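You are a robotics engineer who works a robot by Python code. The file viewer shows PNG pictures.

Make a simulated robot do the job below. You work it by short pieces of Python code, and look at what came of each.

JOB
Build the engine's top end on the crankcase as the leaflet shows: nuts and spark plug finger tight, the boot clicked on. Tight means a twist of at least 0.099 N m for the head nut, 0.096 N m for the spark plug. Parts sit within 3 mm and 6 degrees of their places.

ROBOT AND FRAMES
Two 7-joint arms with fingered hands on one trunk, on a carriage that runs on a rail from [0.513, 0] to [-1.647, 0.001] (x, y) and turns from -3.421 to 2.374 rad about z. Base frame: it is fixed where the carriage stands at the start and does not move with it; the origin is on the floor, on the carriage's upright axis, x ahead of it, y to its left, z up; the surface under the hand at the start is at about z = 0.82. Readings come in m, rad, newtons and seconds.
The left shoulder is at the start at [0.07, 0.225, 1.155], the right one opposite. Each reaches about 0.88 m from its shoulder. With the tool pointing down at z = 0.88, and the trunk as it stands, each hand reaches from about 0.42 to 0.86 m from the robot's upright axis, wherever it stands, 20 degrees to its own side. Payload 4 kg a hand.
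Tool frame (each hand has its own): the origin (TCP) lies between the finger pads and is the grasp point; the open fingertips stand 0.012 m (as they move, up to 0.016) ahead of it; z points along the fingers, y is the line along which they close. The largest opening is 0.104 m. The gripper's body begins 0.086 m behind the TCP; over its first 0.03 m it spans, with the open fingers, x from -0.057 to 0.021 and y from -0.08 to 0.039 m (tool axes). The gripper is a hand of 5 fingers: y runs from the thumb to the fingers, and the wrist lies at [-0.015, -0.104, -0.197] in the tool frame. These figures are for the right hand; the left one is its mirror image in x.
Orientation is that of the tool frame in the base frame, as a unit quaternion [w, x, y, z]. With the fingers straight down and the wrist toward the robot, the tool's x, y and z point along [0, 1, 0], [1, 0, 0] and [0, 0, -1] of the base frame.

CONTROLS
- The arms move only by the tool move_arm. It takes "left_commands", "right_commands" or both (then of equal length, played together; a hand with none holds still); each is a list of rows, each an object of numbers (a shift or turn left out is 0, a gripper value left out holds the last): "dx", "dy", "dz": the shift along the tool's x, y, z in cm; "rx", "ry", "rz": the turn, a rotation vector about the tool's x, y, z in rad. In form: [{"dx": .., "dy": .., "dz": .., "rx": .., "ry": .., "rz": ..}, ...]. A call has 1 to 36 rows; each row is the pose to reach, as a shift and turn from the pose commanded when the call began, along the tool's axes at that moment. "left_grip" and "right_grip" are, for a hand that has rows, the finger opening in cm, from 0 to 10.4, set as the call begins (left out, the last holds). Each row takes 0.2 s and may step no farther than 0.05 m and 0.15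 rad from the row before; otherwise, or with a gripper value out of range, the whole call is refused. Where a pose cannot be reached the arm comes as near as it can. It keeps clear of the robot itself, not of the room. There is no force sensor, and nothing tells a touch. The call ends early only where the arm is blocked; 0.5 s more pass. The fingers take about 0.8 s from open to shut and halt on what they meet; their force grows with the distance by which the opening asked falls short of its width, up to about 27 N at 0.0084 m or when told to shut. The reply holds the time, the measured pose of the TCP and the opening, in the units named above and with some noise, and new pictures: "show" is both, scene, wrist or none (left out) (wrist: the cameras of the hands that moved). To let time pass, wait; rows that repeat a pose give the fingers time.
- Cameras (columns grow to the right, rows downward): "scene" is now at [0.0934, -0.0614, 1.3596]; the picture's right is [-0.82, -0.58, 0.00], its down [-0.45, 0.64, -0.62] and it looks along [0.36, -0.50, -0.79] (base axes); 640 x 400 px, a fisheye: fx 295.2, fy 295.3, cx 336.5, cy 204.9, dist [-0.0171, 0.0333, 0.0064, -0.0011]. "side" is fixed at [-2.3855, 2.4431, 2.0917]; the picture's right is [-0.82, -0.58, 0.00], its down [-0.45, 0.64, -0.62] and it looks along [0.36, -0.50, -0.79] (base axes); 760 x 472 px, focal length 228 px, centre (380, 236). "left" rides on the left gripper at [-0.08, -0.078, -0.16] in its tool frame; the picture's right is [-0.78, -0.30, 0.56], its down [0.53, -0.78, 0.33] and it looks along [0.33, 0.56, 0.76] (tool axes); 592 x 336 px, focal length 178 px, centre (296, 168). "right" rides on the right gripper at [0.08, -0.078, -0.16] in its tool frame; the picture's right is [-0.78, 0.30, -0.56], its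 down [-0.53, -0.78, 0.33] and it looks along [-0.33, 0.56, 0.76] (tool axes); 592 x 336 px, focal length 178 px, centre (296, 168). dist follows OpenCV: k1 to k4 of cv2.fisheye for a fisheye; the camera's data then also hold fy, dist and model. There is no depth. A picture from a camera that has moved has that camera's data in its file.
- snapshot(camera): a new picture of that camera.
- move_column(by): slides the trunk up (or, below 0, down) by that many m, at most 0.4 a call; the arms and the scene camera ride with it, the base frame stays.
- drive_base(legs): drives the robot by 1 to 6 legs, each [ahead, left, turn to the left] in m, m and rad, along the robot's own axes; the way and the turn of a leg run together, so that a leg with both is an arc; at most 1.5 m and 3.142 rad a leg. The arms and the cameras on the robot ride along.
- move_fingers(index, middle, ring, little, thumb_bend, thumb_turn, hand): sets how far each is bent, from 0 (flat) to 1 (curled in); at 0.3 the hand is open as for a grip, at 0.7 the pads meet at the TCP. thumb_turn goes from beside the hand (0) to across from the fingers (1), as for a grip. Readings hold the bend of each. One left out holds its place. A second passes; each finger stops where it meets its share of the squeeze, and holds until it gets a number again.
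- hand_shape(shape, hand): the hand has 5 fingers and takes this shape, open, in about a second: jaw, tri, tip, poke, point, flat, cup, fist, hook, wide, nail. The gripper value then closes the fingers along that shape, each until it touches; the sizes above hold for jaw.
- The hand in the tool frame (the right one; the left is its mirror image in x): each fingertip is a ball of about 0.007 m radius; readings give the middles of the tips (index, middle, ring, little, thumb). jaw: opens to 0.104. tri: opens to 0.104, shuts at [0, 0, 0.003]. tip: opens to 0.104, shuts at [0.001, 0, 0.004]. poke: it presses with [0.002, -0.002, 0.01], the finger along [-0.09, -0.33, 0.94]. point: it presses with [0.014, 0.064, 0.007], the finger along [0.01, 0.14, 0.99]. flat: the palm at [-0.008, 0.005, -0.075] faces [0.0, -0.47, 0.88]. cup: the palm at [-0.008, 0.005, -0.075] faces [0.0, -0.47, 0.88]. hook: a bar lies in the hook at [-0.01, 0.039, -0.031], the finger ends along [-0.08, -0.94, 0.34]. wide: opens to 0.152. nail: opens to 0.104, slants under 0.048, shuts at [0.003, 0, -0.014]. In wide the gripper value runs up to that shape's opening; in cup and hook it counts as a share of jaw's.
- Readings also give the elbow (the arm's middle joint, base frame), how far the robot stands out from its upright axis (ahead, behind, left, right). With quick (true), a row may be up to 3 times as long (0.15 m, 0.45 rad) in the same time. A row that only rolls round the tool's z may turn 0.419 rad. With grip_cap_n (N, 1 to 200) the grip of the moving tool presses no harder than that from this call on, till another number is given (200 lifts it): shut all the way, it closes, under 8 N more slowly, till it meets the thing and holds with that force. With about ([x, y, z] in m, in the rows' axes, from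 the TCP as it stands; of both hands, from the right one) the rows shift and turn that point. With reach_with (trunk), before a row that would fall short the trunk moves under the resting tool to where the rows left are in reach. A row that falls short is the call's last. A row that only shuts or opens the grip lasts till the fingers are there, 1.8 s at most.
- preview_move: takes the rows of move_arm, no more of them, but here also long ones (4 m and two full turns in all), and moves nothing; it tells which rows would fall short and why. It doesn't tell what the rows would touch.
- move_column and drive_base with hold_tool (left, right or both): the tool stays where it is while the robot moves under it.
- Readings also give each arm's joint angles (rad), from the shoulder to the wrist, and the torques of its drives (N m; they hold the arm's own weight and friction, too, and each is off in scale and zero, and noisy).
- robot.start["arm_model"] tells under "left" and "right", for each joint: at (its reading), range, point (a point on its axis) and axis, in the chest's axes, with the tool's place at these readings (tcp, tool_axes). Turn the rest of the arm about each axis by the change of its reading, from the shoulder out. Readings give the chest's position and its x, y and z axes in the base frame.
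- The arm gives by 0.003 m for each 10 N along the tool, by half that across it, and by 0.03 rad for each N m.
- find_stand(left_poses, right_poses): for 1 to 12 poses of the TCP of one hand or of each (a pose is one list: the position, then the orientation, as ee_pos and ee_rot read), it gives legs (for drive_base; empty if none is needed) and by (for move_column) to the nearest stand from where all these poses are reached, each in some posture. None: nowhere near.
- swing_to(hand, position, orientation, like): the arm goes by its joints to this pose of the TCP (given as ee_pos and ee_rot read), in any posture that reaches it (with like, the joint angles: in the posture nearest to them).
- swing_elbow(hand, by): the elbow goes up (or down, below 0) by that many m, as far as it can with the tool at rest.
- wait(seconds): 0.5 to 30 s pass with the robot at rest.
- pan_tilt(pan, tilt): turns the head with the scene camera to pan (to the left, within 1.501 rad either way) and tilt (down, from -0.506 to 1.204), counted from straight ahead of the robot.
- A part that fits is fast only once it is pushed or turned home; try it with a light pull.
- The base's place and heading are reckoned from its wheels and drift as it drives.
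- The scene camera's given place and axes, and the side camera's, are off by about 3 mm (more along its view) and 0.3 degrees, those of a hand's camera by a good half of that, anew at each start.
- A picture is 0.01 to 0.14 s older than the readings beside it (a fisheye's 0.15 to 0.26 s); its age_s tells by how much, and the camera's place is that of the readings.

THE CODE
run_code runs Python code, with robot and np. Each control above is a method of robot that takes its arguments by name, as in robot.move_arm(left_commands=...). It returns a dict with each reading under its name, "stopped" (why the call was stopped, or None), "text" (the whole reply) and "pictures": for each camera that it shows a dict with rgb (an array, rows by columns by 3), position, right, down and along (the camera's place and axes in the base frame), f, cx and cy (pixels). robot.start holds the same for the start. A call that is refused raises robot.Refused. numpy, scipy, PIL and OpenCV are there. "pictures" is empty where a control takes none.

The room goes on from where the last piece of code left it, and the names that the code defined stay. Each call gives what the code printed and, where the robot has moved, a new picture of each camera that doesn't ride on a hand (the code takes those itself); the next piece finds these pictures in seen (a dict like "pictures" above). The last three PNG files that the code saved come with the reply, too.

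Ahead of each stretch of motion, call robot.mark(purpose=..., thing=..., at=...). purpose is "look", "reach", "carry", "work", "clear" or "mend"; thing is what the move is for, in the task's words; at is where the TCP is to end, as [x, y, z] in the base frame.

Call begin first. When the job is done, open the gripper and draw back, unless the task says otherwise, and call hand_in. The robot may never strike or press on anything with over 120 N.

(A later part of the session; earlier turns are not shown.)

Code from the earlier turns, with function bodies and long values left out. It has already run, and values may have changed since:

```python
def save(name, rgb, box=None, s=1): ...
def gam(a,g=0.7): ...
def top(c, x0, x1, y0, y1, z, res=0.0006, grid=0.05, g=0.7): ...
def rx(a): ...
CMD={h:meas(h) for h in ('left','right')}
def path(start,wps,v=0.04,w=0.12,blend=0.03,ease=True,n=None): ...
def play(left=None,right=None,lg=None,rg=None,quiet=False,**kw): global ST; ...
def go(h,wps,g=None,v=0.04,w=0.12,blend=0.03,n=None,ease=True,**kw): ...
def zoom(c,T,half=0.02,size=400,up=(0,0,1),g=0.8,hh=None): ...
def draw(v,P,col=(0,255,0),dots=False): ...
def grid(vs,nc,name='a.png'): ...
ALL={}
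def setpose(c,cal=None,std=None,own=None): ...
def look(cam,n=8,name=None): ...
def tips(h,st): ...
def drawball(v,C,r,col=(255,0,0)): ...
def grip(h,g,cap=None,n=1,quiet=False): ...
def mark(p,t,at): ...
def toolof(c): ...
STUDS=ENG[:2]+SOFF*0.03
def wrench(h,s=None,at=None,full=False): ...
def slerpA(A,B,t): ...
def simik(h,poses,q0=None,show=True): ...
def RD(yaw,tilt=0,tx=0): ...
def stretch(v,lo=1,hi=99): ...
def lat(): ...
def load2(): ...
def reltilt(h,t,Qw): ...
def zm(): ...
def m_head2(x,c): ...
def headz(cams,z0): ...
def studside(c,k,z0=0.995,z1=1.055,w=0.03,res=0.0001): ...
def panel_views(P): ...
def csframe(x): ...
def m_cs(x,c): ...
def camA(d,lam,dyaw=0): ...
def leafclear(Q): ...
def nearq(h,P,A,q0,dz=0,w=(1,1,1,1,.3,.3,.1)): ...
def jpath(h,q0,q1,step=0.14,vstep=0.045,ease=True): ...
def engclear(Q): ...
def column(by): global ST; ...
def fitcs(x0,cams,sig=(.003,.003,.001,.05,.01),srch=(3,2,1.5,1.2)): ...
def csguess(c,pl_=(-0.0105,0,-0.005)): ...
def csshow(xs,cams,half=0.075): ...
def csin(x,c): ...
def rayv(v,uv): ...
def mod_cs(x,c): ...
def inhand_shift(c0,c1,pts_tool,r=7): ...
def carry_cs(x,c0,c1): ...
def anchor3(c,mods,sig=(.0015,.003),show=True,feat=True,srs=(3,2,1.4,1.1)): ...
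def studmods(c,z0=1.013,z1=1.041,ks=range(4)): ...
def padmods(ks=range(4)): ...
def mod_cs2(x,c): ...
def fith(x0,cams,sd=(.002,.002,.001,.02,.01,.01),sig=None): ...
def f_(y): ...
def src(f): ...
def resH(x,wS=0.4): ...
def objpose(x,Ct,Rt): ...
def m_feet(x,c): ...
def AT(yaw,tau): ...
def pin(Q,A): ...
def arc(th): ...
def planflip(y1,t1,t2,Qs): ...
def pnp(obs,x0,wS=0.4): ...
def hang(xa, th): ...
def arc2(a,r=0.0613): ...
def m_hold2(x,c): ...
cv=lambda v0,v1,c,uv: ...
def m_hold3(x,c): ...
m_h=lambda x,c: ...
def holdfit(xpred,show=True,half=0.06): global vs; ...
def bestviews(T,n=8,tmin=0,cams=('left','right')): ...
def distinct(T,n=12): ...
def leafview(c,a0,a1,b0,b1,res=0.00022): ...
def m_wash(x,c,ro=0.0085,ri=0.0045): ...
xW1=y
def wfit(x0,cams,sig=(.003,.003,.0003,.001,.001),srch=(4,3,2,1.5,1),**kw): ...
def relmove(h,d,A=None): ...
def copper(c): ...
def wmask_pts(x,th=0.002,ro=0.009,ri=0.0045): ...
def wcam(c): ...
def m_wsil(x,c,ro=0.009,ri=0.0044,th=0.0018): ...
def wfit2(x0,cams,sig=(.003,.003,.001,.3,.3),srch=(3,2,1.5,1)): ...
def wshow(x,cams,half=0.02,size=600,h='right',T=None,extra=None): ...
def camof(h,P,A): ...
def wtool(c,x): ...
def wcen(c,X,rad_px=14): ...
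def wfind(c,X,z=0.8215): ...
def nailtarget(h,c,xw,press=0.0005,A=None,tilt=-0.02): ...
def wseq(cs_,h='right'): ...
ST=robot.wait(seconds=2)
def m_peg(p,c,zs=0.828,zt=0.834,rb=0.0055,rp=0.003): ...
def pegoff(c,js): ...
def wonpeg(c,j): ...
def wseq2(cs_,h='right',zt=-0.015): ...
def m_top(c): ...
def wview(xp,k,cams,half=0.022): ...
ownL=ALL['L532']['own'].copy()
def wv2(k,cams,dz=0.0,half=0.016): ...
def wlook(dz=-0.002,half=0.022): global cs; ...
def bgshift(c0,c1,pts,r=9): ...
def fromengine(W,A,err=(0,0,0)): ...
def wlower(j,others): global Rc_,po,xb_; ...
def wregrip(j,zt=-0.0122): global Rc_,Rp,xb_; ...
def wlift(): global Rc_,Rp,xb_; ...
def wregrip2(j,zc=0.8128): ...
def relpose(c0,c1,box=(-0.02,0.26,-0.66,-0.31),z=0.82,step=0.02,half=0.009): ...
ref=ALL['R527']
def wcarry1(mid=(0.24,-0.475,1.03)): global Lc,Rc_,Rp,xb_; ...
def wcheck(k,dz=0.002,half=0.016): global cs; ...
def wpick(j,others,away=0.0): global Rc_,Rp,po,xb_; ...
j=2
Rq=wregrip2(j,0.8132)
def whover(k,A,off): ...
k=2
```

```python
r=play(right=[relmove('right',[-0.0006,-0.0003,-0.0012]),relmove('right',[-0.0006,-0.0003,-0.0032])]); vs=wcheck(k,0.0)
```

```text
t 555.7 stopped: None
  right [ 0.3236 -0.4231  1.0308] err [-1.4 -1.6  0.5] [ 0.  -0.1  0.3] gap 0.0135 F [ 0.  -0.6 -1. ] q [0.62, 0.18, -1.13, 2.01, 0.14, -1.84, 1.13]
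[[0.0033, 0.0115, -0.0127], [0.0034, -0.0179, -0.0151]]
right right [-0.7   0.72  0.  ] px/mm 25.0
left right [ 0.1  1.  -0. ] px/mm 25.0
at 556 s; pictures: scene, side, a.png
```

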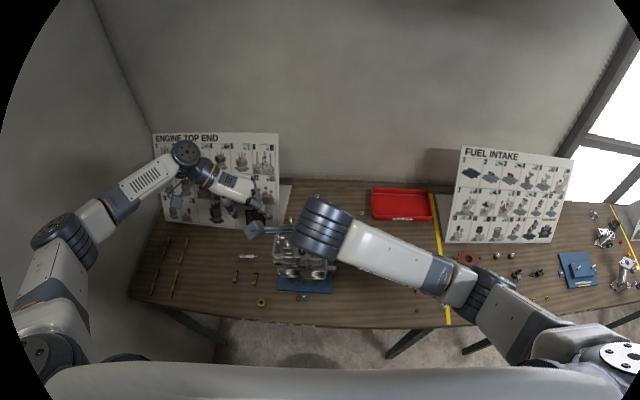

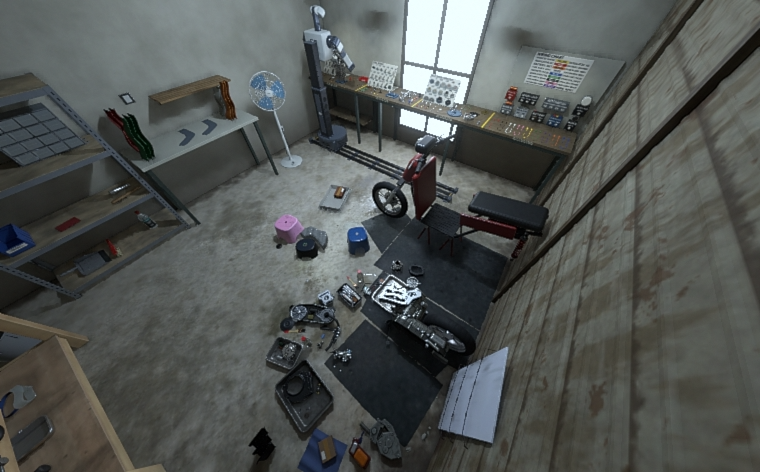

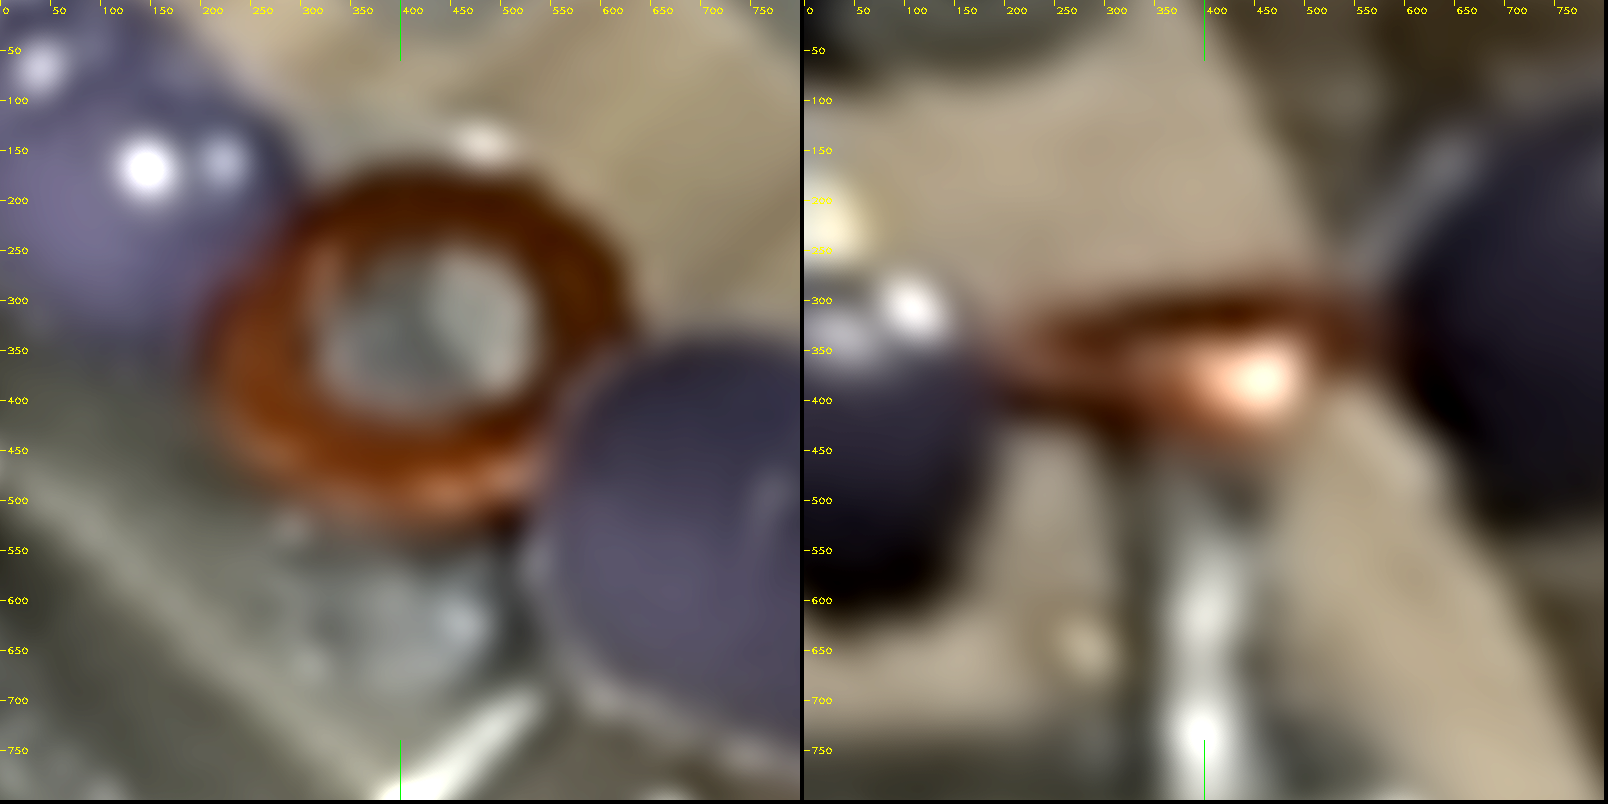

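```python
r=play(right=[relmove('right',[0.0009,-0.0001,0.0002])]); vs=wcheck(k,0.0)
```

```text
t 556.2 stopped: None
  right [ 0.3251 -0.4223  1.0315] err [-0.8 -0.7  1. ] [ 0.  -0.1  0.3] gap 0.0135 F [-0.4 -0.2  0.2] q [0.62, 0.17, -1.13, 2.01, 0.14, -1.84, 1.13]
[[0.0033, 0.0115, -0.0127], [0.0034, -0.0179, -0.0151]]
right right [-0.69  0.72  0.  ] px/mm 25.0
left right [ 0.1  1.  -0. ] px/mm 25.0
at 556 s; pictures: scene, side, a.png
```

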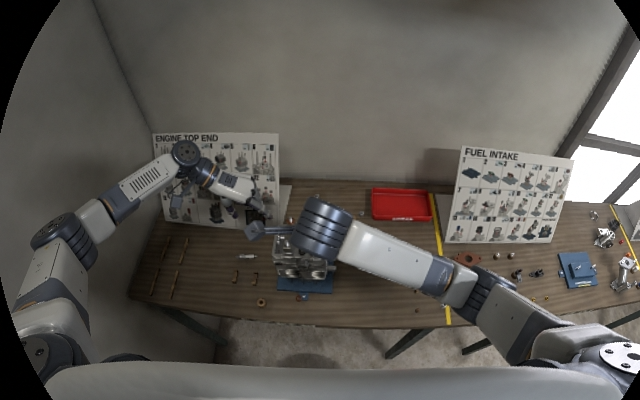

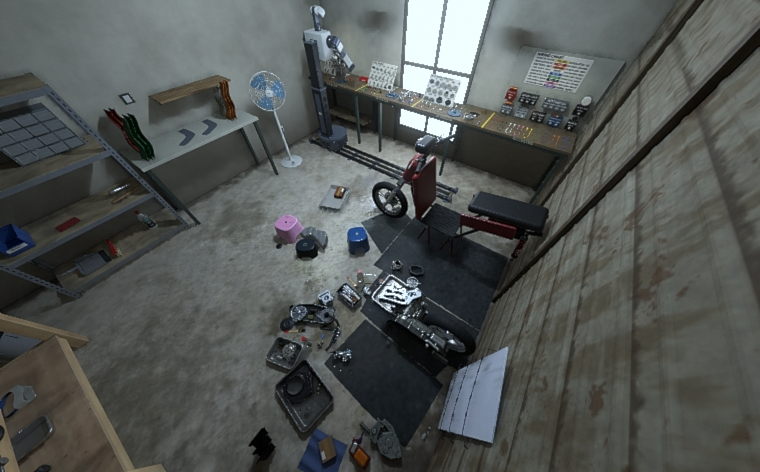

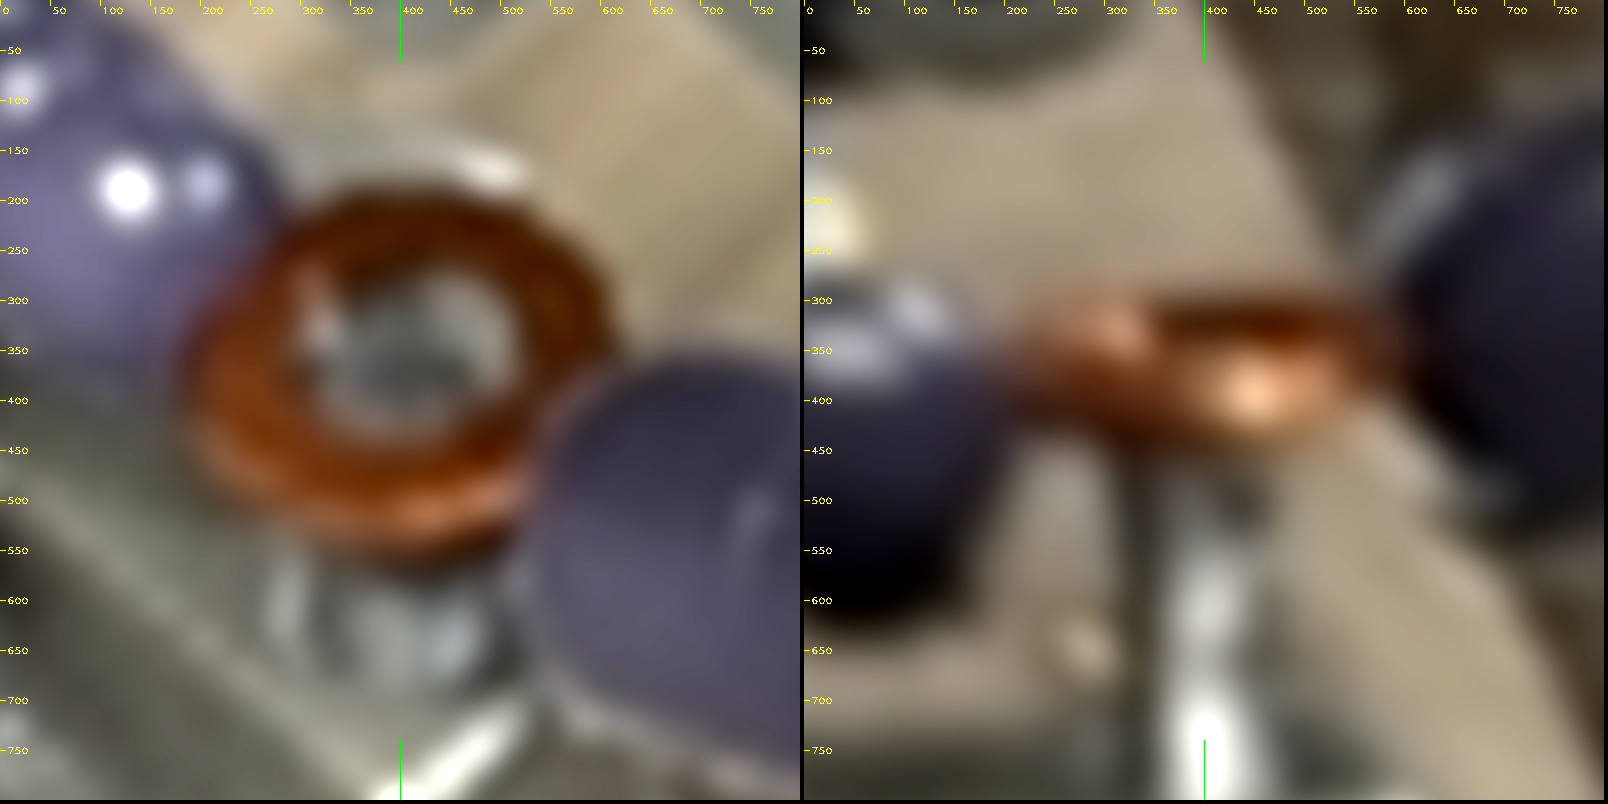

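```python
r=play(right=[relmove('right',[0.0001,-0.0004,-0.0008])]); vs=wcheck(k,0.0)
```

```text
t 556.4 stopped: None
  right [ 0.3251 -0.4224  1.0315] err [-0.9 -0.4  1.8] [0.  0.  0.4] gap 0.0135 F [-0.2  0.   0.3] q [0.62, 0.17, -1.13, 2.01, 0.14, -1.84, 1.13]
[[0.0033, 0.0115, -0.0127], [0.0034, -0.0179, -0.0151]]
right right [-0.69  0.72  0.  ] px/mm 25.0
left right [ 0.1  1.  -0. ] px/mm 25.0
at 556 s; pictures: scene, side, a.png
```

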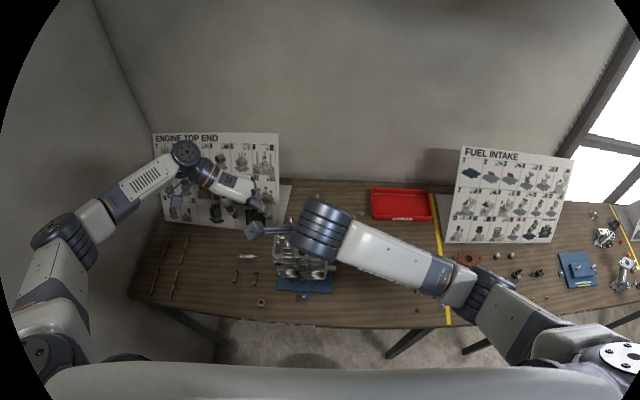

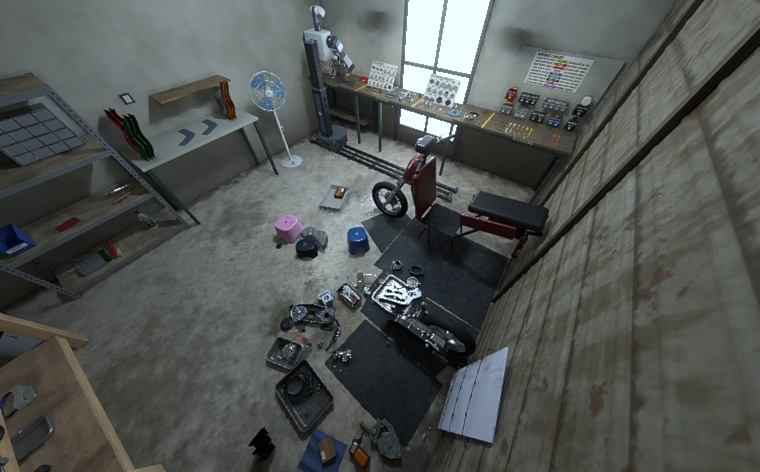

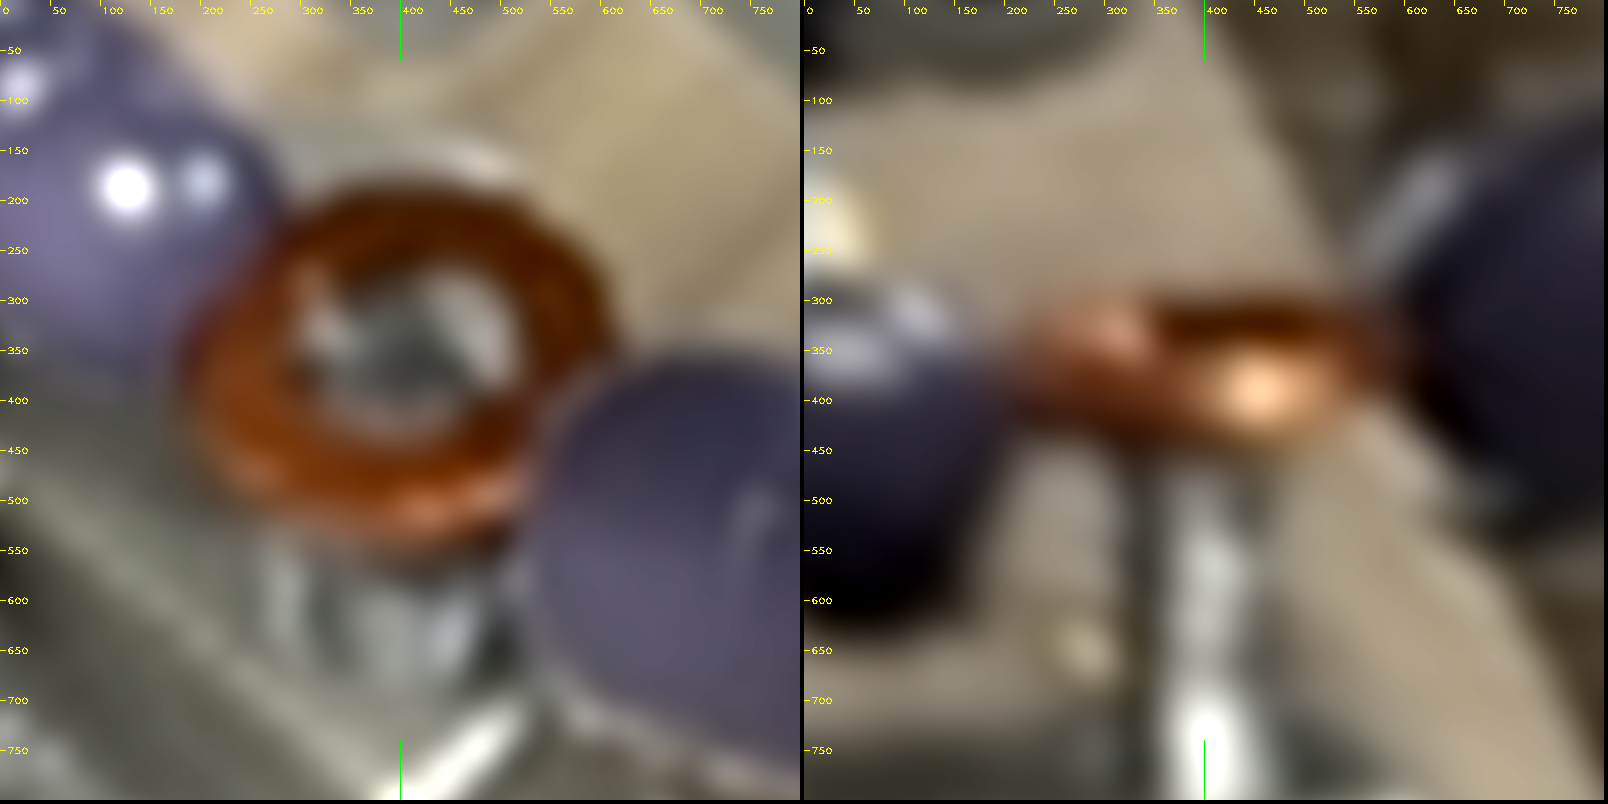

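```python
mark('carry','washer',CMD['right'][0]+[0,-0.0002,-0.0012])
r=go('right',[relmove('right',[0,-0.0002,-0.0012])],n=2)
wcheck(2,0.0)
```

```text
t 557.0 stopped: None
  right [ 0.3258 -0.4231  1.0303] err [-0.2 -0.9  1.8] [ 0.  -0.1  0.3] gap 0.0135 F [-0.1 -0.6 -1.2] q [0.62, 0.18, -1.13, 2.0, 0.14, -1.84, 1.13]
[[0.0033, 0.0115, -0.0127], [0.0034, -0.0179, -0.0151]]
right right [-0.68  0.73  0.  ] px/mm 25.0
left right [ 0.1  1.  -0. ] px/mm 25.0
at 557 s; pictures: scene, side, a.png
```

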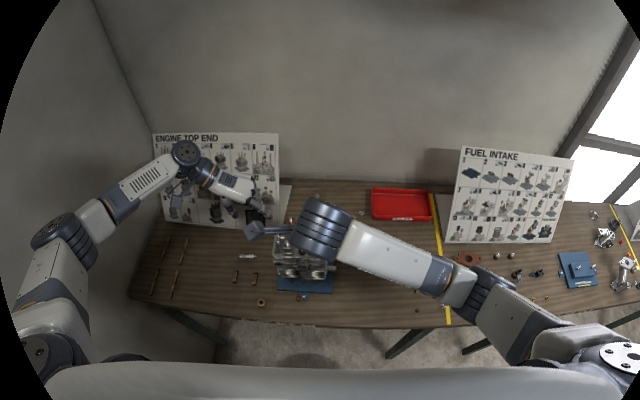

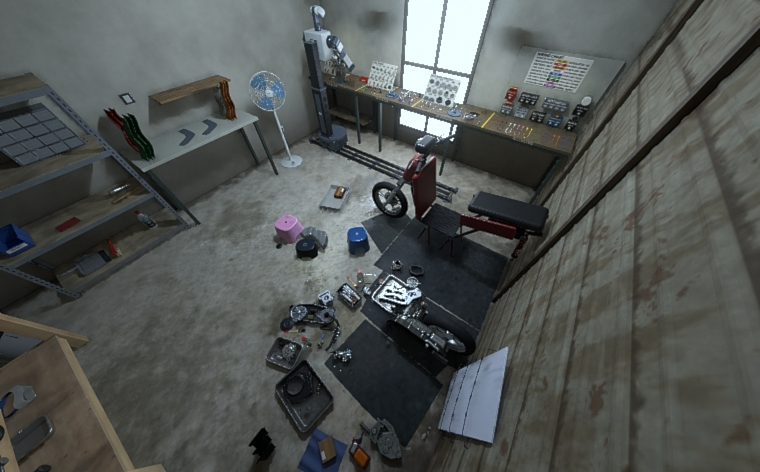

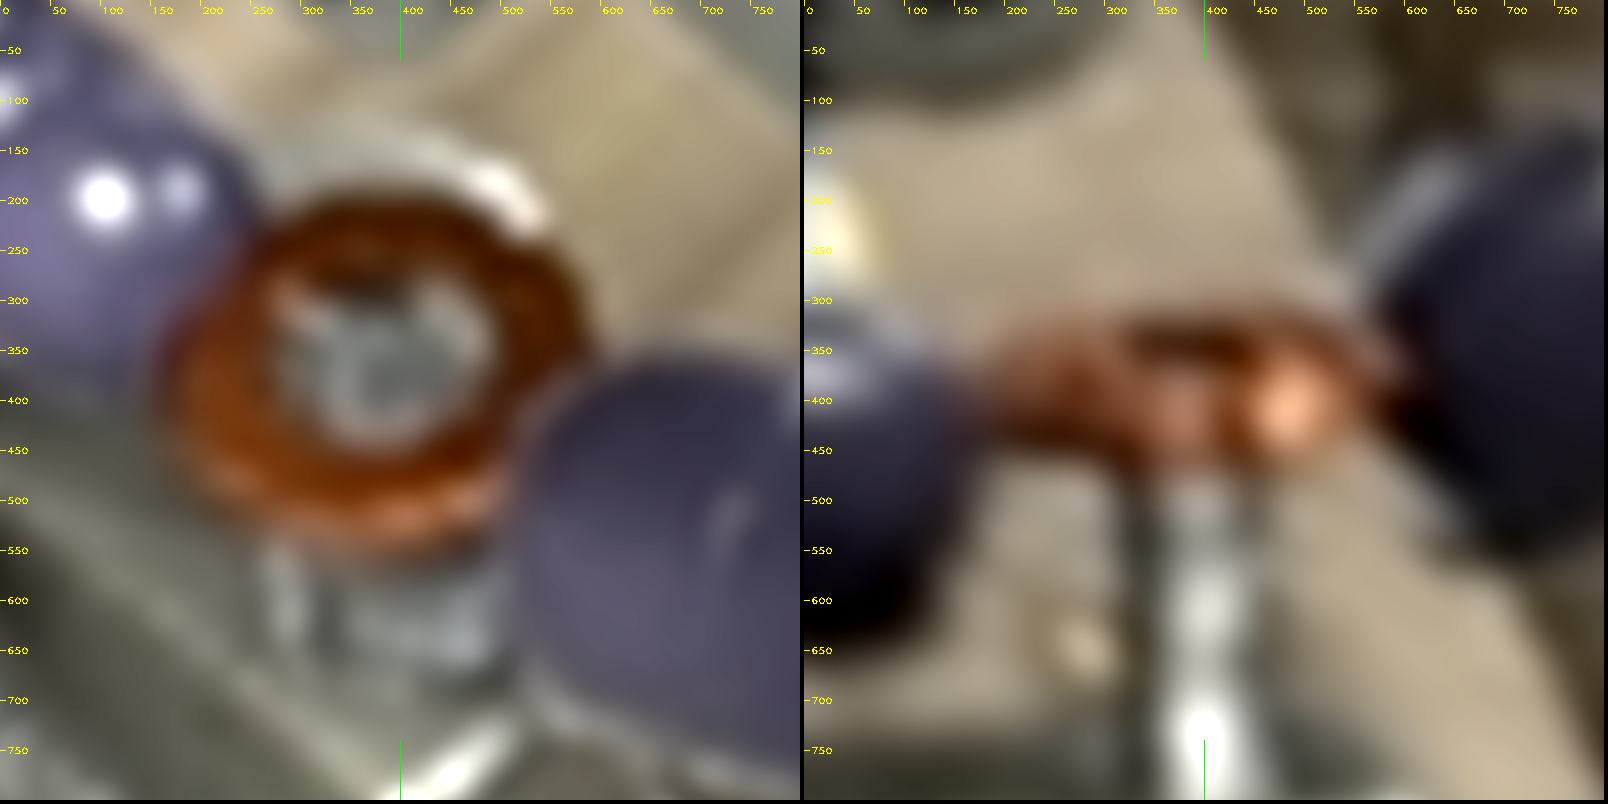

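```python
mark('clear','washer',CMD['right'][0])
r=grip('right',2.6)
wcheck(2,-0.008,0.022)
```

```text
t 558.0 stopped: None
  right [ 0.3264 -0.4229  1.0299] err [ 0.4 -0.7  1.4] [ 0.  -0.1  0.3] gap 0.0268 F [-0.1  0.1  0.2] q [0.62, 0.17, -1.13, 2.0, 0.14, -1.84, 1.13]
   tips [[0.002, 0.02, -0.0142], [-0.0079, -0.0026, -0.0471], [-0.0246, -0.0061, -0.0558], [-0.0372, -0.0075, -0.0616], [0.002, -0.0215, -0.0146]]
[[0.002, 0.02, -0.0142], [0.002, -0.0215, -0.0146]]
right right [-0.68  0.73  0.  ] px/mm 18.181818181818183
left right [ 0.1  1.  -0. ] px/mm 18.181818181818183
at 558 s; pictures: scene, side, a.png
```

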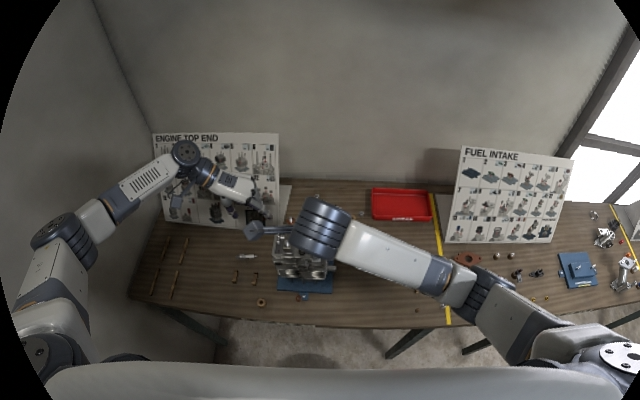

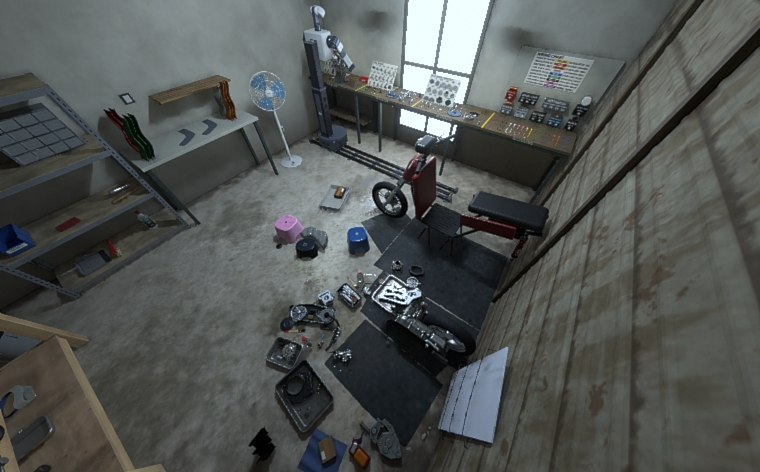

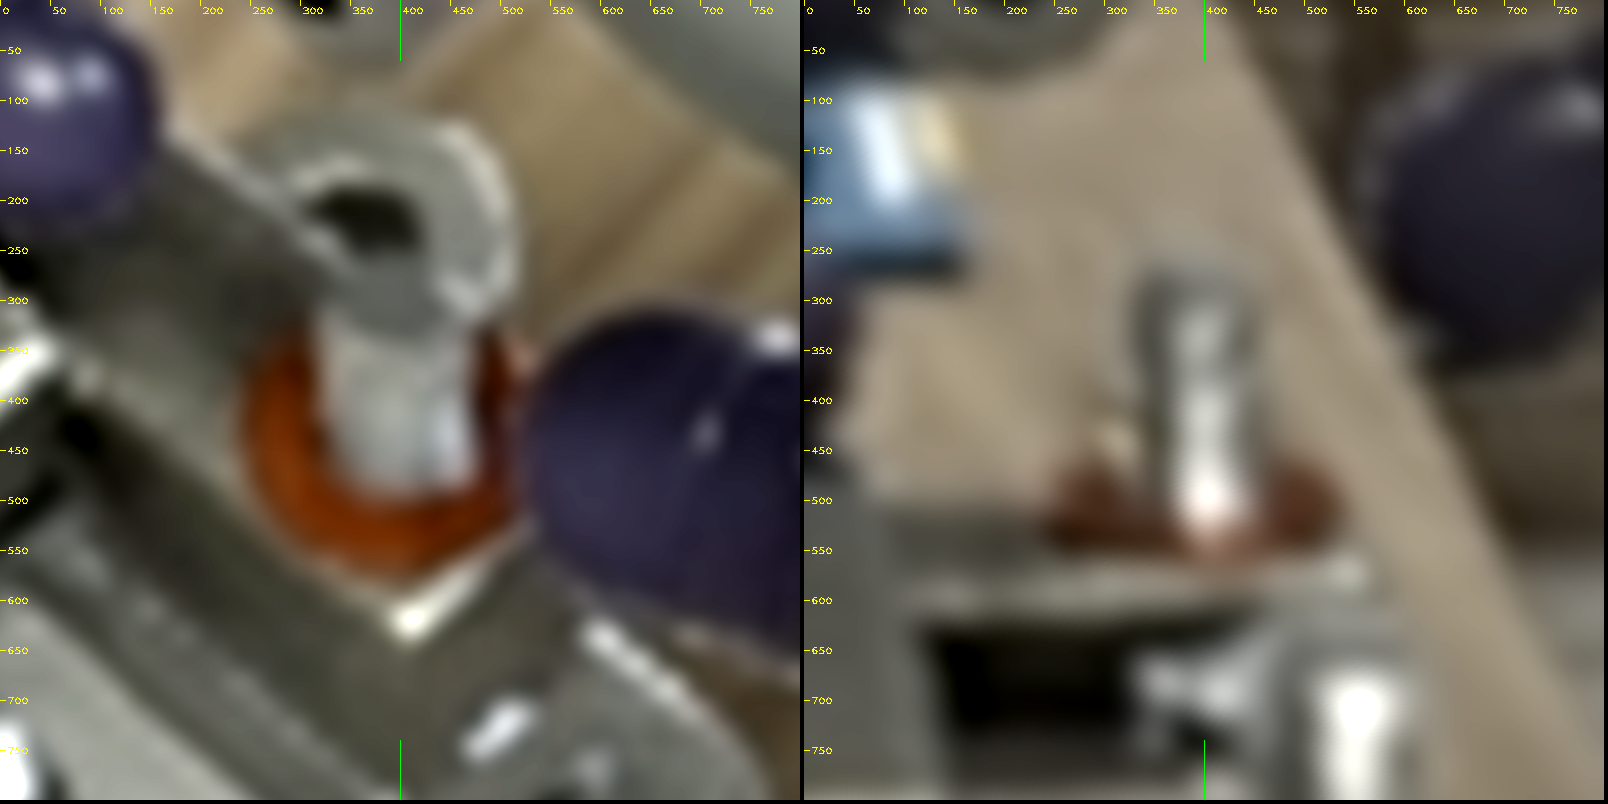

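```python
T=xW1[:3]
ks=distinct(T); print(ks,[ (ALL[k]['cam'],round(ALL[k]['st']['t'])) for k in ks])
vs=[]
for kk in ks[:7]:
    v=stretch(zoom(ALL[kk],T,0.04,400),0.5,99.7); vs.append(v); print(kk,ALL[kk]['position'].round(3))
S=look('scene',8)
vs.append(stretch(zoom(S,T,0.06,400),0.5,99.7))
grid(vs,4,'a.png')
im=top(S,0.2,0.62,-0.62,-0.28,0.82,0.0005); im.save('b.png')
```

```text
['L140', 'L120', 'R195', 'R529', 'L392', 'L134', 'R213', 'L439', 'R569', 'L7', 'L191', 'L273'] [('left', 46), ('left', 27), ('right', 158), ('right', 504), ('left', 372), ('left', 41), ('right', 180), ('left', 411), ('right', 528), ('left', 25), ('left', 144), ('left', 237)]
L140 [ 0.483 -0.408  0.997]
L120 [ 0.468 -0.36   0.996]
R195 [ 0.256 -0.315  1.051]
R529 [ 0.286 -0.385  1.11 ]
L392 [ 0.304 -0.643  1.036]
L134 [ 0.399 -0.344  1.033]
R213 [ 0.289 -0.356  1.173]
at 558 s; pictures: a.png, b.png
```

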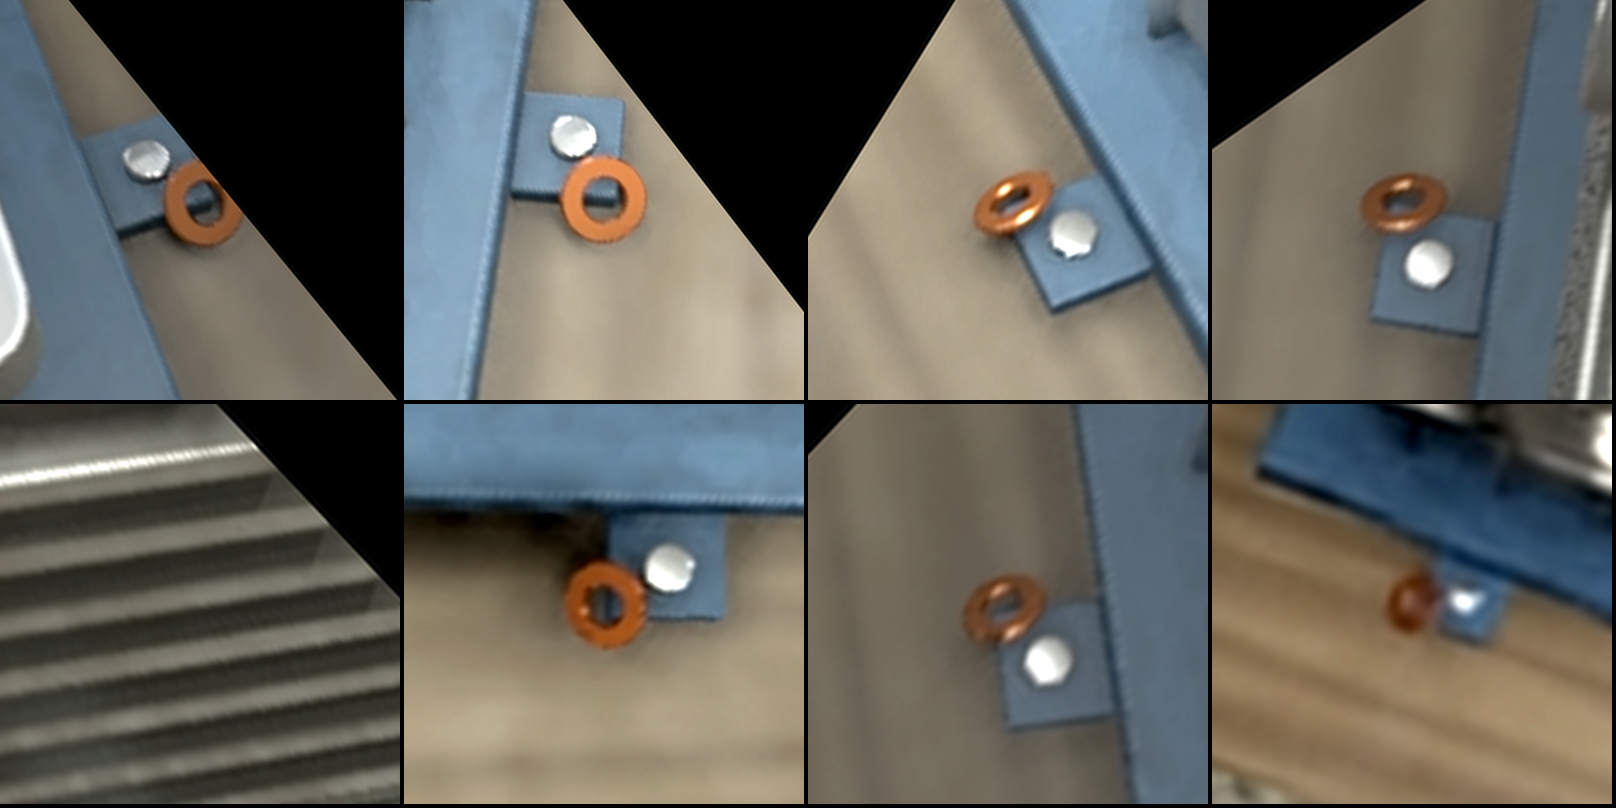

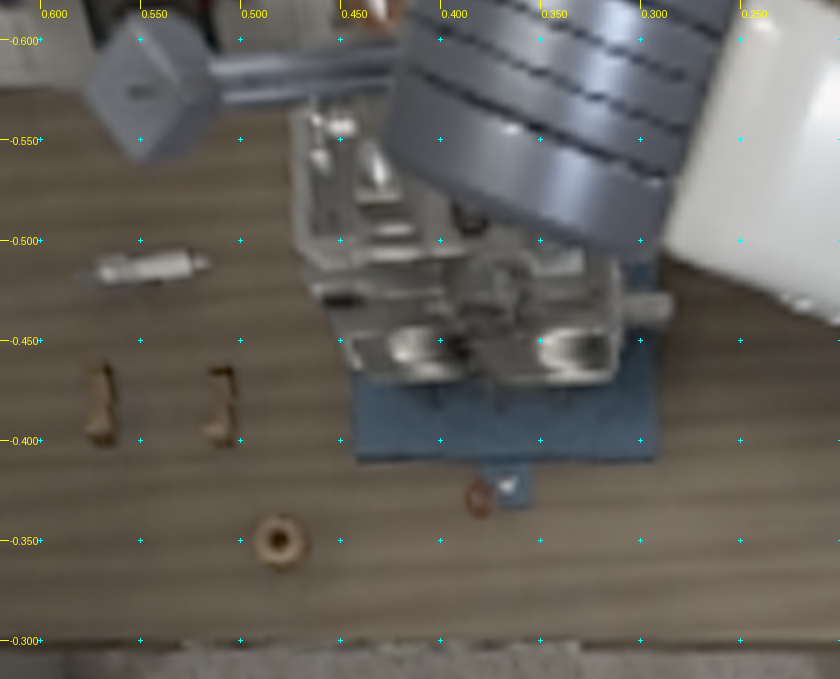

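```python
TP=np.array([0.0026,0.0003,0.0035])
def pk(Q,A): return (np.asarray(Q,float)-A@TP,A)
P0,Ac=CMD['right']
for yaw,th in [(-85,24),(-70,24),(-60,24)]:
    A1=RD(yaw,0,-th)
    Hv=np.array([0.384,-0.360,0.865])
    pr=path(CMD['right'],[(P0+[0,0.002,0.022],Ac),(np.array([0.345,-0.345,1.045]),slerpA(Ac,A1,0.5)),pk(Hv+[0,0.018,0.06],A1),pk(Hv,A1),pk([0.3824,-0.3666,0.832],A1),pk([0.39,-0.345,0.828],A1),pk([0.10,-0.375,0.828],RD(-85,0,-8))],0.04,0.12,0.02)
    print(yaw,th,len(pr)); o=simik('right',pr)
print(ST['chest position'],ST['left_elbow'])
```

```text
-85 24 17
[[ 0.627   0.1593 -1.1322  2.0397  0.1279 -1.889   1.1364  0.0192 -0.285   1.1065]
 [ 0.5732  0.1275 -1.4153  2.1675 -0.2133 -1.9761  1.2781  0.0309 -0.2659  1.0919]
 [ 0.5127  0.1206 -1.6347  1.9675 -0.4778 -1.8252  1.4529  0.0327 -0.2446  1.0788]
 [ 0.4638  0.0885 -1.7317  1.6828 -0.6115 -1.6621  1.6378  0.0427 -0.228   1.0698]
 [ 0.4226  0.0588 -1.7595  1.46   -0.6413 -1.5287  1.7721  0.0523 -0.2145  1.0635]
 [ 0.4415  0.2554 -1.7535  1.6546 -0.5949 -1.5043  1.7663 -0.0141 -0.2201  1.0722]
 [ 0.4821  0.49   -1.7428  1.8247 -0.5221 -1.413   1.776  -0.0897 -0.2239  1.1001]
 [ 0.5298  0.7199 -1.7397  1.9289 -0.4459 -1.2637  1.798  -0.1567 -0.2189  1.1422]
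 [ 0.5708  0.8837 -1.7416  1.9624 -0.3887 -1.1148  1.812  -0.1981 -0.2095  1.1796]] [ 0.5708  0.8837 -1.7416  1.9624 -0.3887 -1.1148  1.812  -0.1981 -0.2095  1.1796]
-70 24 18
[[ 0.629   0.1609 -1.1291  2.0368  0.1352 -1.885   1.13    0.0187 -0.2856  1.107 ]
 [ 0.601   0.1584 -1.3676  2.1824 -0.1102 -1.924   1.1862  0.0206 -0.2744  1.0985]
 [ 0.5652  0.1769 -1.6066  2.072  -0.363  -1.7623  1.2796  0.0142 -0.2602  1.0897]
 [ 0.5287  0.1619 -1.7556  1.8259 -0.5546 -1.5696  1.4182  0.0184 -0.2472  1.0814]
 [ 0.4987  0.1404 -1.7838  1.5761 -0.6001 -1.3978  1.5631  0.0253 -0.2378  1.0756]
 [ 0.4718  0.2279 -1.7896  1.6328 -0.6069 -1.3994  1.6133 -0.0047 -0.229   1.0748]
 [ 0.4897  0.4338 -1.7621  1.7895 -0.552  -1.3625  1.6592 -0.072  -0.2285  1.0944]
 [ 0.5113  0.639  -1.7376  1.8983 -0.4867 -1.2791  1.7185 -0.1342 -0.2216  1.1258]
 [ 0.5393  0.8383 -1.717   1.9563 -0.4114 -1.1484  1.7811 -0.1873 -0.2091  1.1665]] [ 0.5474  0.886  -1.7125  1.9624 -0.3911 -1.1088  1.7956 -0.1987 -0.2052  1.1775]
-60 24 18
[[ 0.63    0.1614 -1.1282  2.0364  0.1381 -1.8839  1.1271  0.0185 -0.2858  1.1072]
 [ 0.6151  0.1744 -1.3336  2.1777 -0.0467 -1.8917  1.1373  0.0151 -0.2786  1.1022]
 [ 0.5939  0.2049 -1.5764  2.1268 -0.2794 -1.7322  1.1759  0.005  -0.2685  1.0964]
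 [ 0.5687  0.2077 -1.7539  1.8991 -0.4926 -1.4906  1.274   0.0034 -0.2584  1.09  ]
 [ 0.538   0.1891 -1.7904  1.6419 -0.563  -1.3021  1.4171  0.0092 -0.2491  1.0835]
 [ 0.4948  0.2496 -1.7976  1.6526 -0.5949 -1.3049  1.4922 -0.0117 -0.2354  1.0794]
 [ 0.496   0.4489 -1.7589  1.7981 -0.5529 -1.2934  1.5686 -0.0768 -0.2296  1.097 ]
 [ 0.501   0.6479 -1.7202  1.9006 -0.4938 -1.2366  1.658  -0.1368 -0.2187  1.126 ]
 [ 0.5128  0.8418 -1.6835  1.9564 -0.4163 -1.1337  1.752  -0.1883 -0.2037  1.1643]] [ 0.5171  0.8884 -1.675   1.9624 -0.3941 -1.101   1.7745 -0.1994 -0.1995  1.1749]
[0.2697, 0.0002, 1.3757] [0.7399, -0.258, 1.2452]
at 558 s; pictures: none, as the robot has not moved
```

```python
A1=RD(-85,0,-25); Hv=np.array([0.384,-0.358,0.866])
P0,Ac=CMD['right']
pr=path(CMD['right'],[(P0+[0,0.002,0.024],Ac),(np.array([0.340,-0.345,1.05]),slerpA(Ac,A1,0.3)),(np.array([0.36,-0.325,1.0]),slerpA(Ac,A1,0.6)),pk(Hv+[0,0.016,0.05],A1),pk(Hv,A1)],0.04,0.12,0.02)
# clearance of the index finger and knuckles to the engine
pts=np.array([[0.002,0.02,-0.014],[0.004,0.04,-0.03],[0.004,0.042,-0.05],[-0.045,0.03,-0.055],[0.002,-0.0215,-0.0146],[-0.02,0.011,-0.022],[-0.045,0.011,-0.03]])
print([round(min(engclear(P+A@q) for q in pts)-0.009,3) for P,A in pr])
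o=simik('right',pr)
```

```text
[np.float64(0.01), np.float64(0.011), np.float64(0.036), np.float64(0.045), np.float64(0.033), np.float64(0.025), np.float64(0.021), np.float64(0.012), np.float64(0.006)]
[[ 0.6299  0.1586 -1.1234  2.0347  0.1399 -1.89    1.1314  0.0194 -0.2859  1.1072]
 [ 0.6105  0.1435 -1.2016  2.1167  0.0471 -1.9524  1.1812  0.0249 -0.2796  1.1019]
 [ 0.5784  0.1255 -1.3328  2.1773 -0.0967 -2.0007  1.2471  0.0314 -0.2687  1.0938]
 [ 0.545   0.1194 -1.4795  2.1463 -0.2588 -1.9691  1.324   0.0335 -0.2567  1.0859]
 [ 0.5159  0.1156 -1.6022  2.0501 -0.4046 -1.898   1.4115  0.0344 -0.2461  1.0796]
 [ 0.4977  0.1099 -1.6818  1.9185 -0.5139 -1.8114  1.5022  0.036  -0.2393  1.0758]
 [ 0.4787  0.0915 -1.7394  1.7689 -0.603  -1.7334  1.5982  0.0419 -0.2324  1.072 ]
 [ 0.4655  0.0824 -1.7552  1.6396 -0.6248 -1.648   1.6763  0.0448 -0.228   1.0698]
 [ 0.4602  0.0768 -1.758   1.5759 -0.6271 -1.6034  1.7124  0.0466 -0.2263  1.069 ]] [ 0.4602  0.0768 -1.758   1.5759 -0.6271 -1.6034  1.7124  0.0466 -0.2263  1.069 ]
at 558 s; pictures: none, as the robot has not moved
```

```python
Hv=np.array([0.384,-0.354,0.866])
pr=path(CMD['right'],[(P0+[0,0.002,0.024],Ac),(np.array([0.342,-0.34,1.045]),slerpA(Ac,A1,0.15)),(np.array([0.362,-0.322,0.99]),slerpA(Ac,A1,0.5)),pk(Hv+[0,0.016,0.05],A1),pk(Hv,A1)],0.04,0.12,0.02)
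mark('reach','washer',pr[-1][0])
r=play(right=pr)
if not r['stopped']:
    ST=robot.hand_shape(shape='poke',hand='right'); print(ST['right_fingertips'],ST['right_ee_pos'])
Rc_=look('right',6); F0r=wrench('right')
xw=wfit2(xW1[:5],[Rc_],sig=(.002,.002,.0001,.02,.02),srch=(2.5,2,1.5,1)); print(xw, xW1)
tp=tips('right',Rc_['st']); print(tp)
v=stretch(zoom(Rc_,xW1[:3]+[0,0,0.015],0.06,800),0.5,99.7); draw(v,m_wsil(xw,Rc_)[0],dots=True); drawball(v,tp[0],0.007) if True else None
save('a.png',v['rgb']); save('b.png',gam(Rc_['rgb'],0.8))
```

```text
t 560.3 stopped: None
  right [ 0.3811 -0.3542  0.8689] err [-0.3 -1.7 -0.2] [ 0.2 -0.1  0.1] gap 0.0266 F [ 0.1 -0.6 -0.6] q [0.46, 0.08, -1.76, 1.58, -0.63, -1.6, 1.72]
[[0.0021, 0.0309, 0.0079], [-0.0103, 0.0165, -0.0088], [-0.0278, 0.0273, -0.0054], [-0.0495, 0.0361, -0.0178], [0.0334, 0.0294, -0.0325]] [0.3841, -0.3325, 0.8756]
  fit [('R624', 35, 0.28)]
[ 0.3805 -0.3693  0.8263 -0.2349  0.4303] [ 0.3797 -0.3681  0.8263 -0.2413  0.4318  0.0085  0.0047]
[[ 0.3889 -0.3629  0.8841]
 [ 0.3751 -0.3432  0.8917]
 [ 0.3586 -0.3556  0.8947]
 [ 0.3375 -0.3587  0.9105]
 [ 0.4194 -0.339   0.9174]]
at 562 s; pictures: scene, side, a.png, b.png
```

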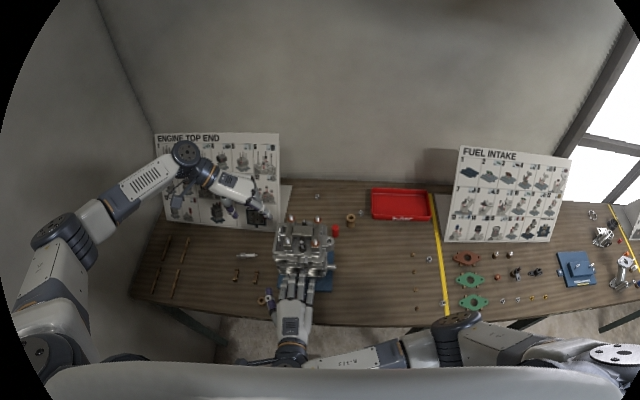

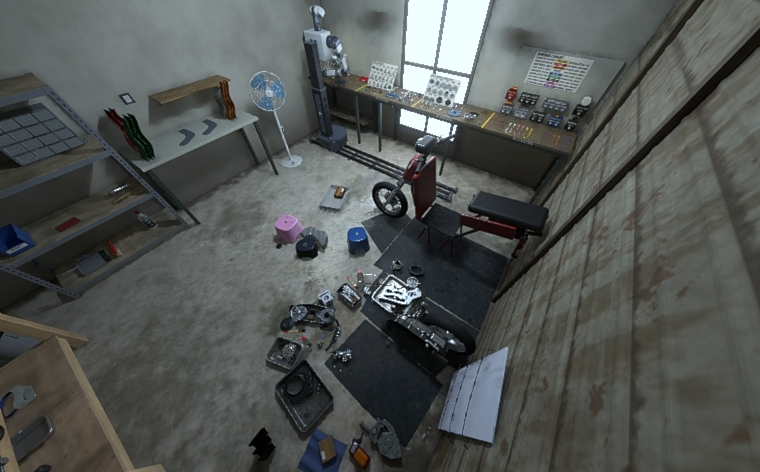

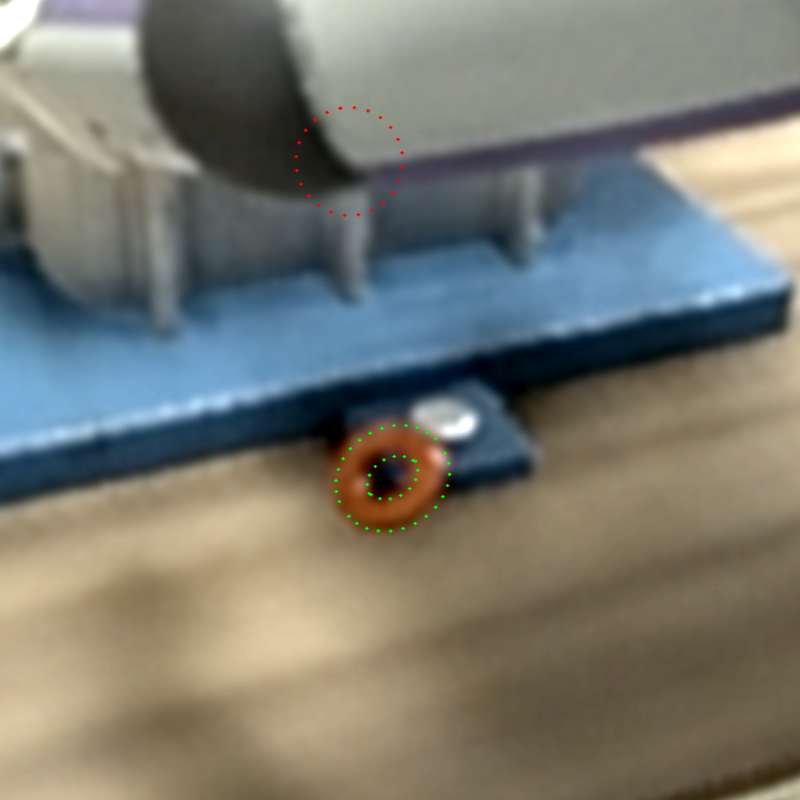

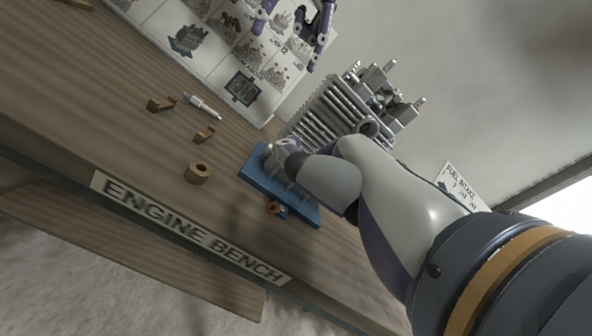

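```python
print(ST['text']); print(wrench('right'))
Lc=look('left',8); S=look('scene',6)
Lc['own']=ownL.copy(); setpose(Lc)
v1=stretch(zoom(S,np.array([0.37,-0.37,0.9]),0.11,700),0.5,99.7)
save('a.png',v1['rgb']); save('b.png',gam(Lc['rgb'],0.8))
```

```text
t: 561.6
left_ee_pos: [0.5029, -0.5288, 0.9758]
left_ee_rot: [-0.063, -0.674, 0.734, 0.062]
left_finger_gap: 0.0826
left_shape: tip
left_bend: [0.37, 0.93, 0.95, 0.96, 0.38, 0.98]
left_fingertips: [[0.0002, 0.0502, 0.0037], [0.0089, -0.0048, -0.0473], [0.0248, -0.0073, -0.055], [0.0358, -0.0094, -0.0623], [-0.0001, -0.0506, 0.0037]]
left_joint angles: [0.976, 0.824, -1.279, 1.278, 2.094, -1.154, -1.566]
left_joint torques: [14.92, 5.13, 8.14, 1.97, 0.9, 0.1, -0.03]
left_elbow: [0.7399, -0.258, 1.2452]
right_ee_pos: [0.3841, -0.3325, 0.8756]
right_ee_rot: [0.258, 0.965, 0.042, -0.004]
right_finger_gap: 0.0
right_shape: poke
right_bend: [0.47, 0.71, 0.56, 0.49, 0.96, 0.36]
right_fingertips: [[0.0021, 0.0309, 0.0079], [-0.0103, 0.0165, -0.0088], [-0.0278, 0.0273, -0.0054], [-0.0495, 0.0361, -0.0178], [0.0334, 0.0294, -0.0325]]
right_joint angles: [0.417, 0.054, -1.827, 1.564, -0.752, -1.676, 1.756]
right_joint torques: [5.54, -5.34, 3.72, 7.57, -0.63, 0.09, 0.16]
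right_elbow: [0.0545, -0.211, 1.0624]
trunk travel left (down, up): [-0.872, 0.068]
robot x, y, heading: [0.2697, -0.0009, -1.53]
stands out: [0.61, 0.228, 0.533, 2.14]
chest position: [0.2686, -0.0052, 1.3763]
chest axes: [[0.0373, -0.9993, -0.0044], [0.9993, 0.0373, 0.0], [0.0001, -0.0044, 1.0]]
head pan, tilt: [0.002, 0.93]
stopped: the arm was blocked; the commanded pose is now the measured one
[ 1.0793 -0.1252 -1.4388]
at 562 s; pictures: a.png, b.png
```

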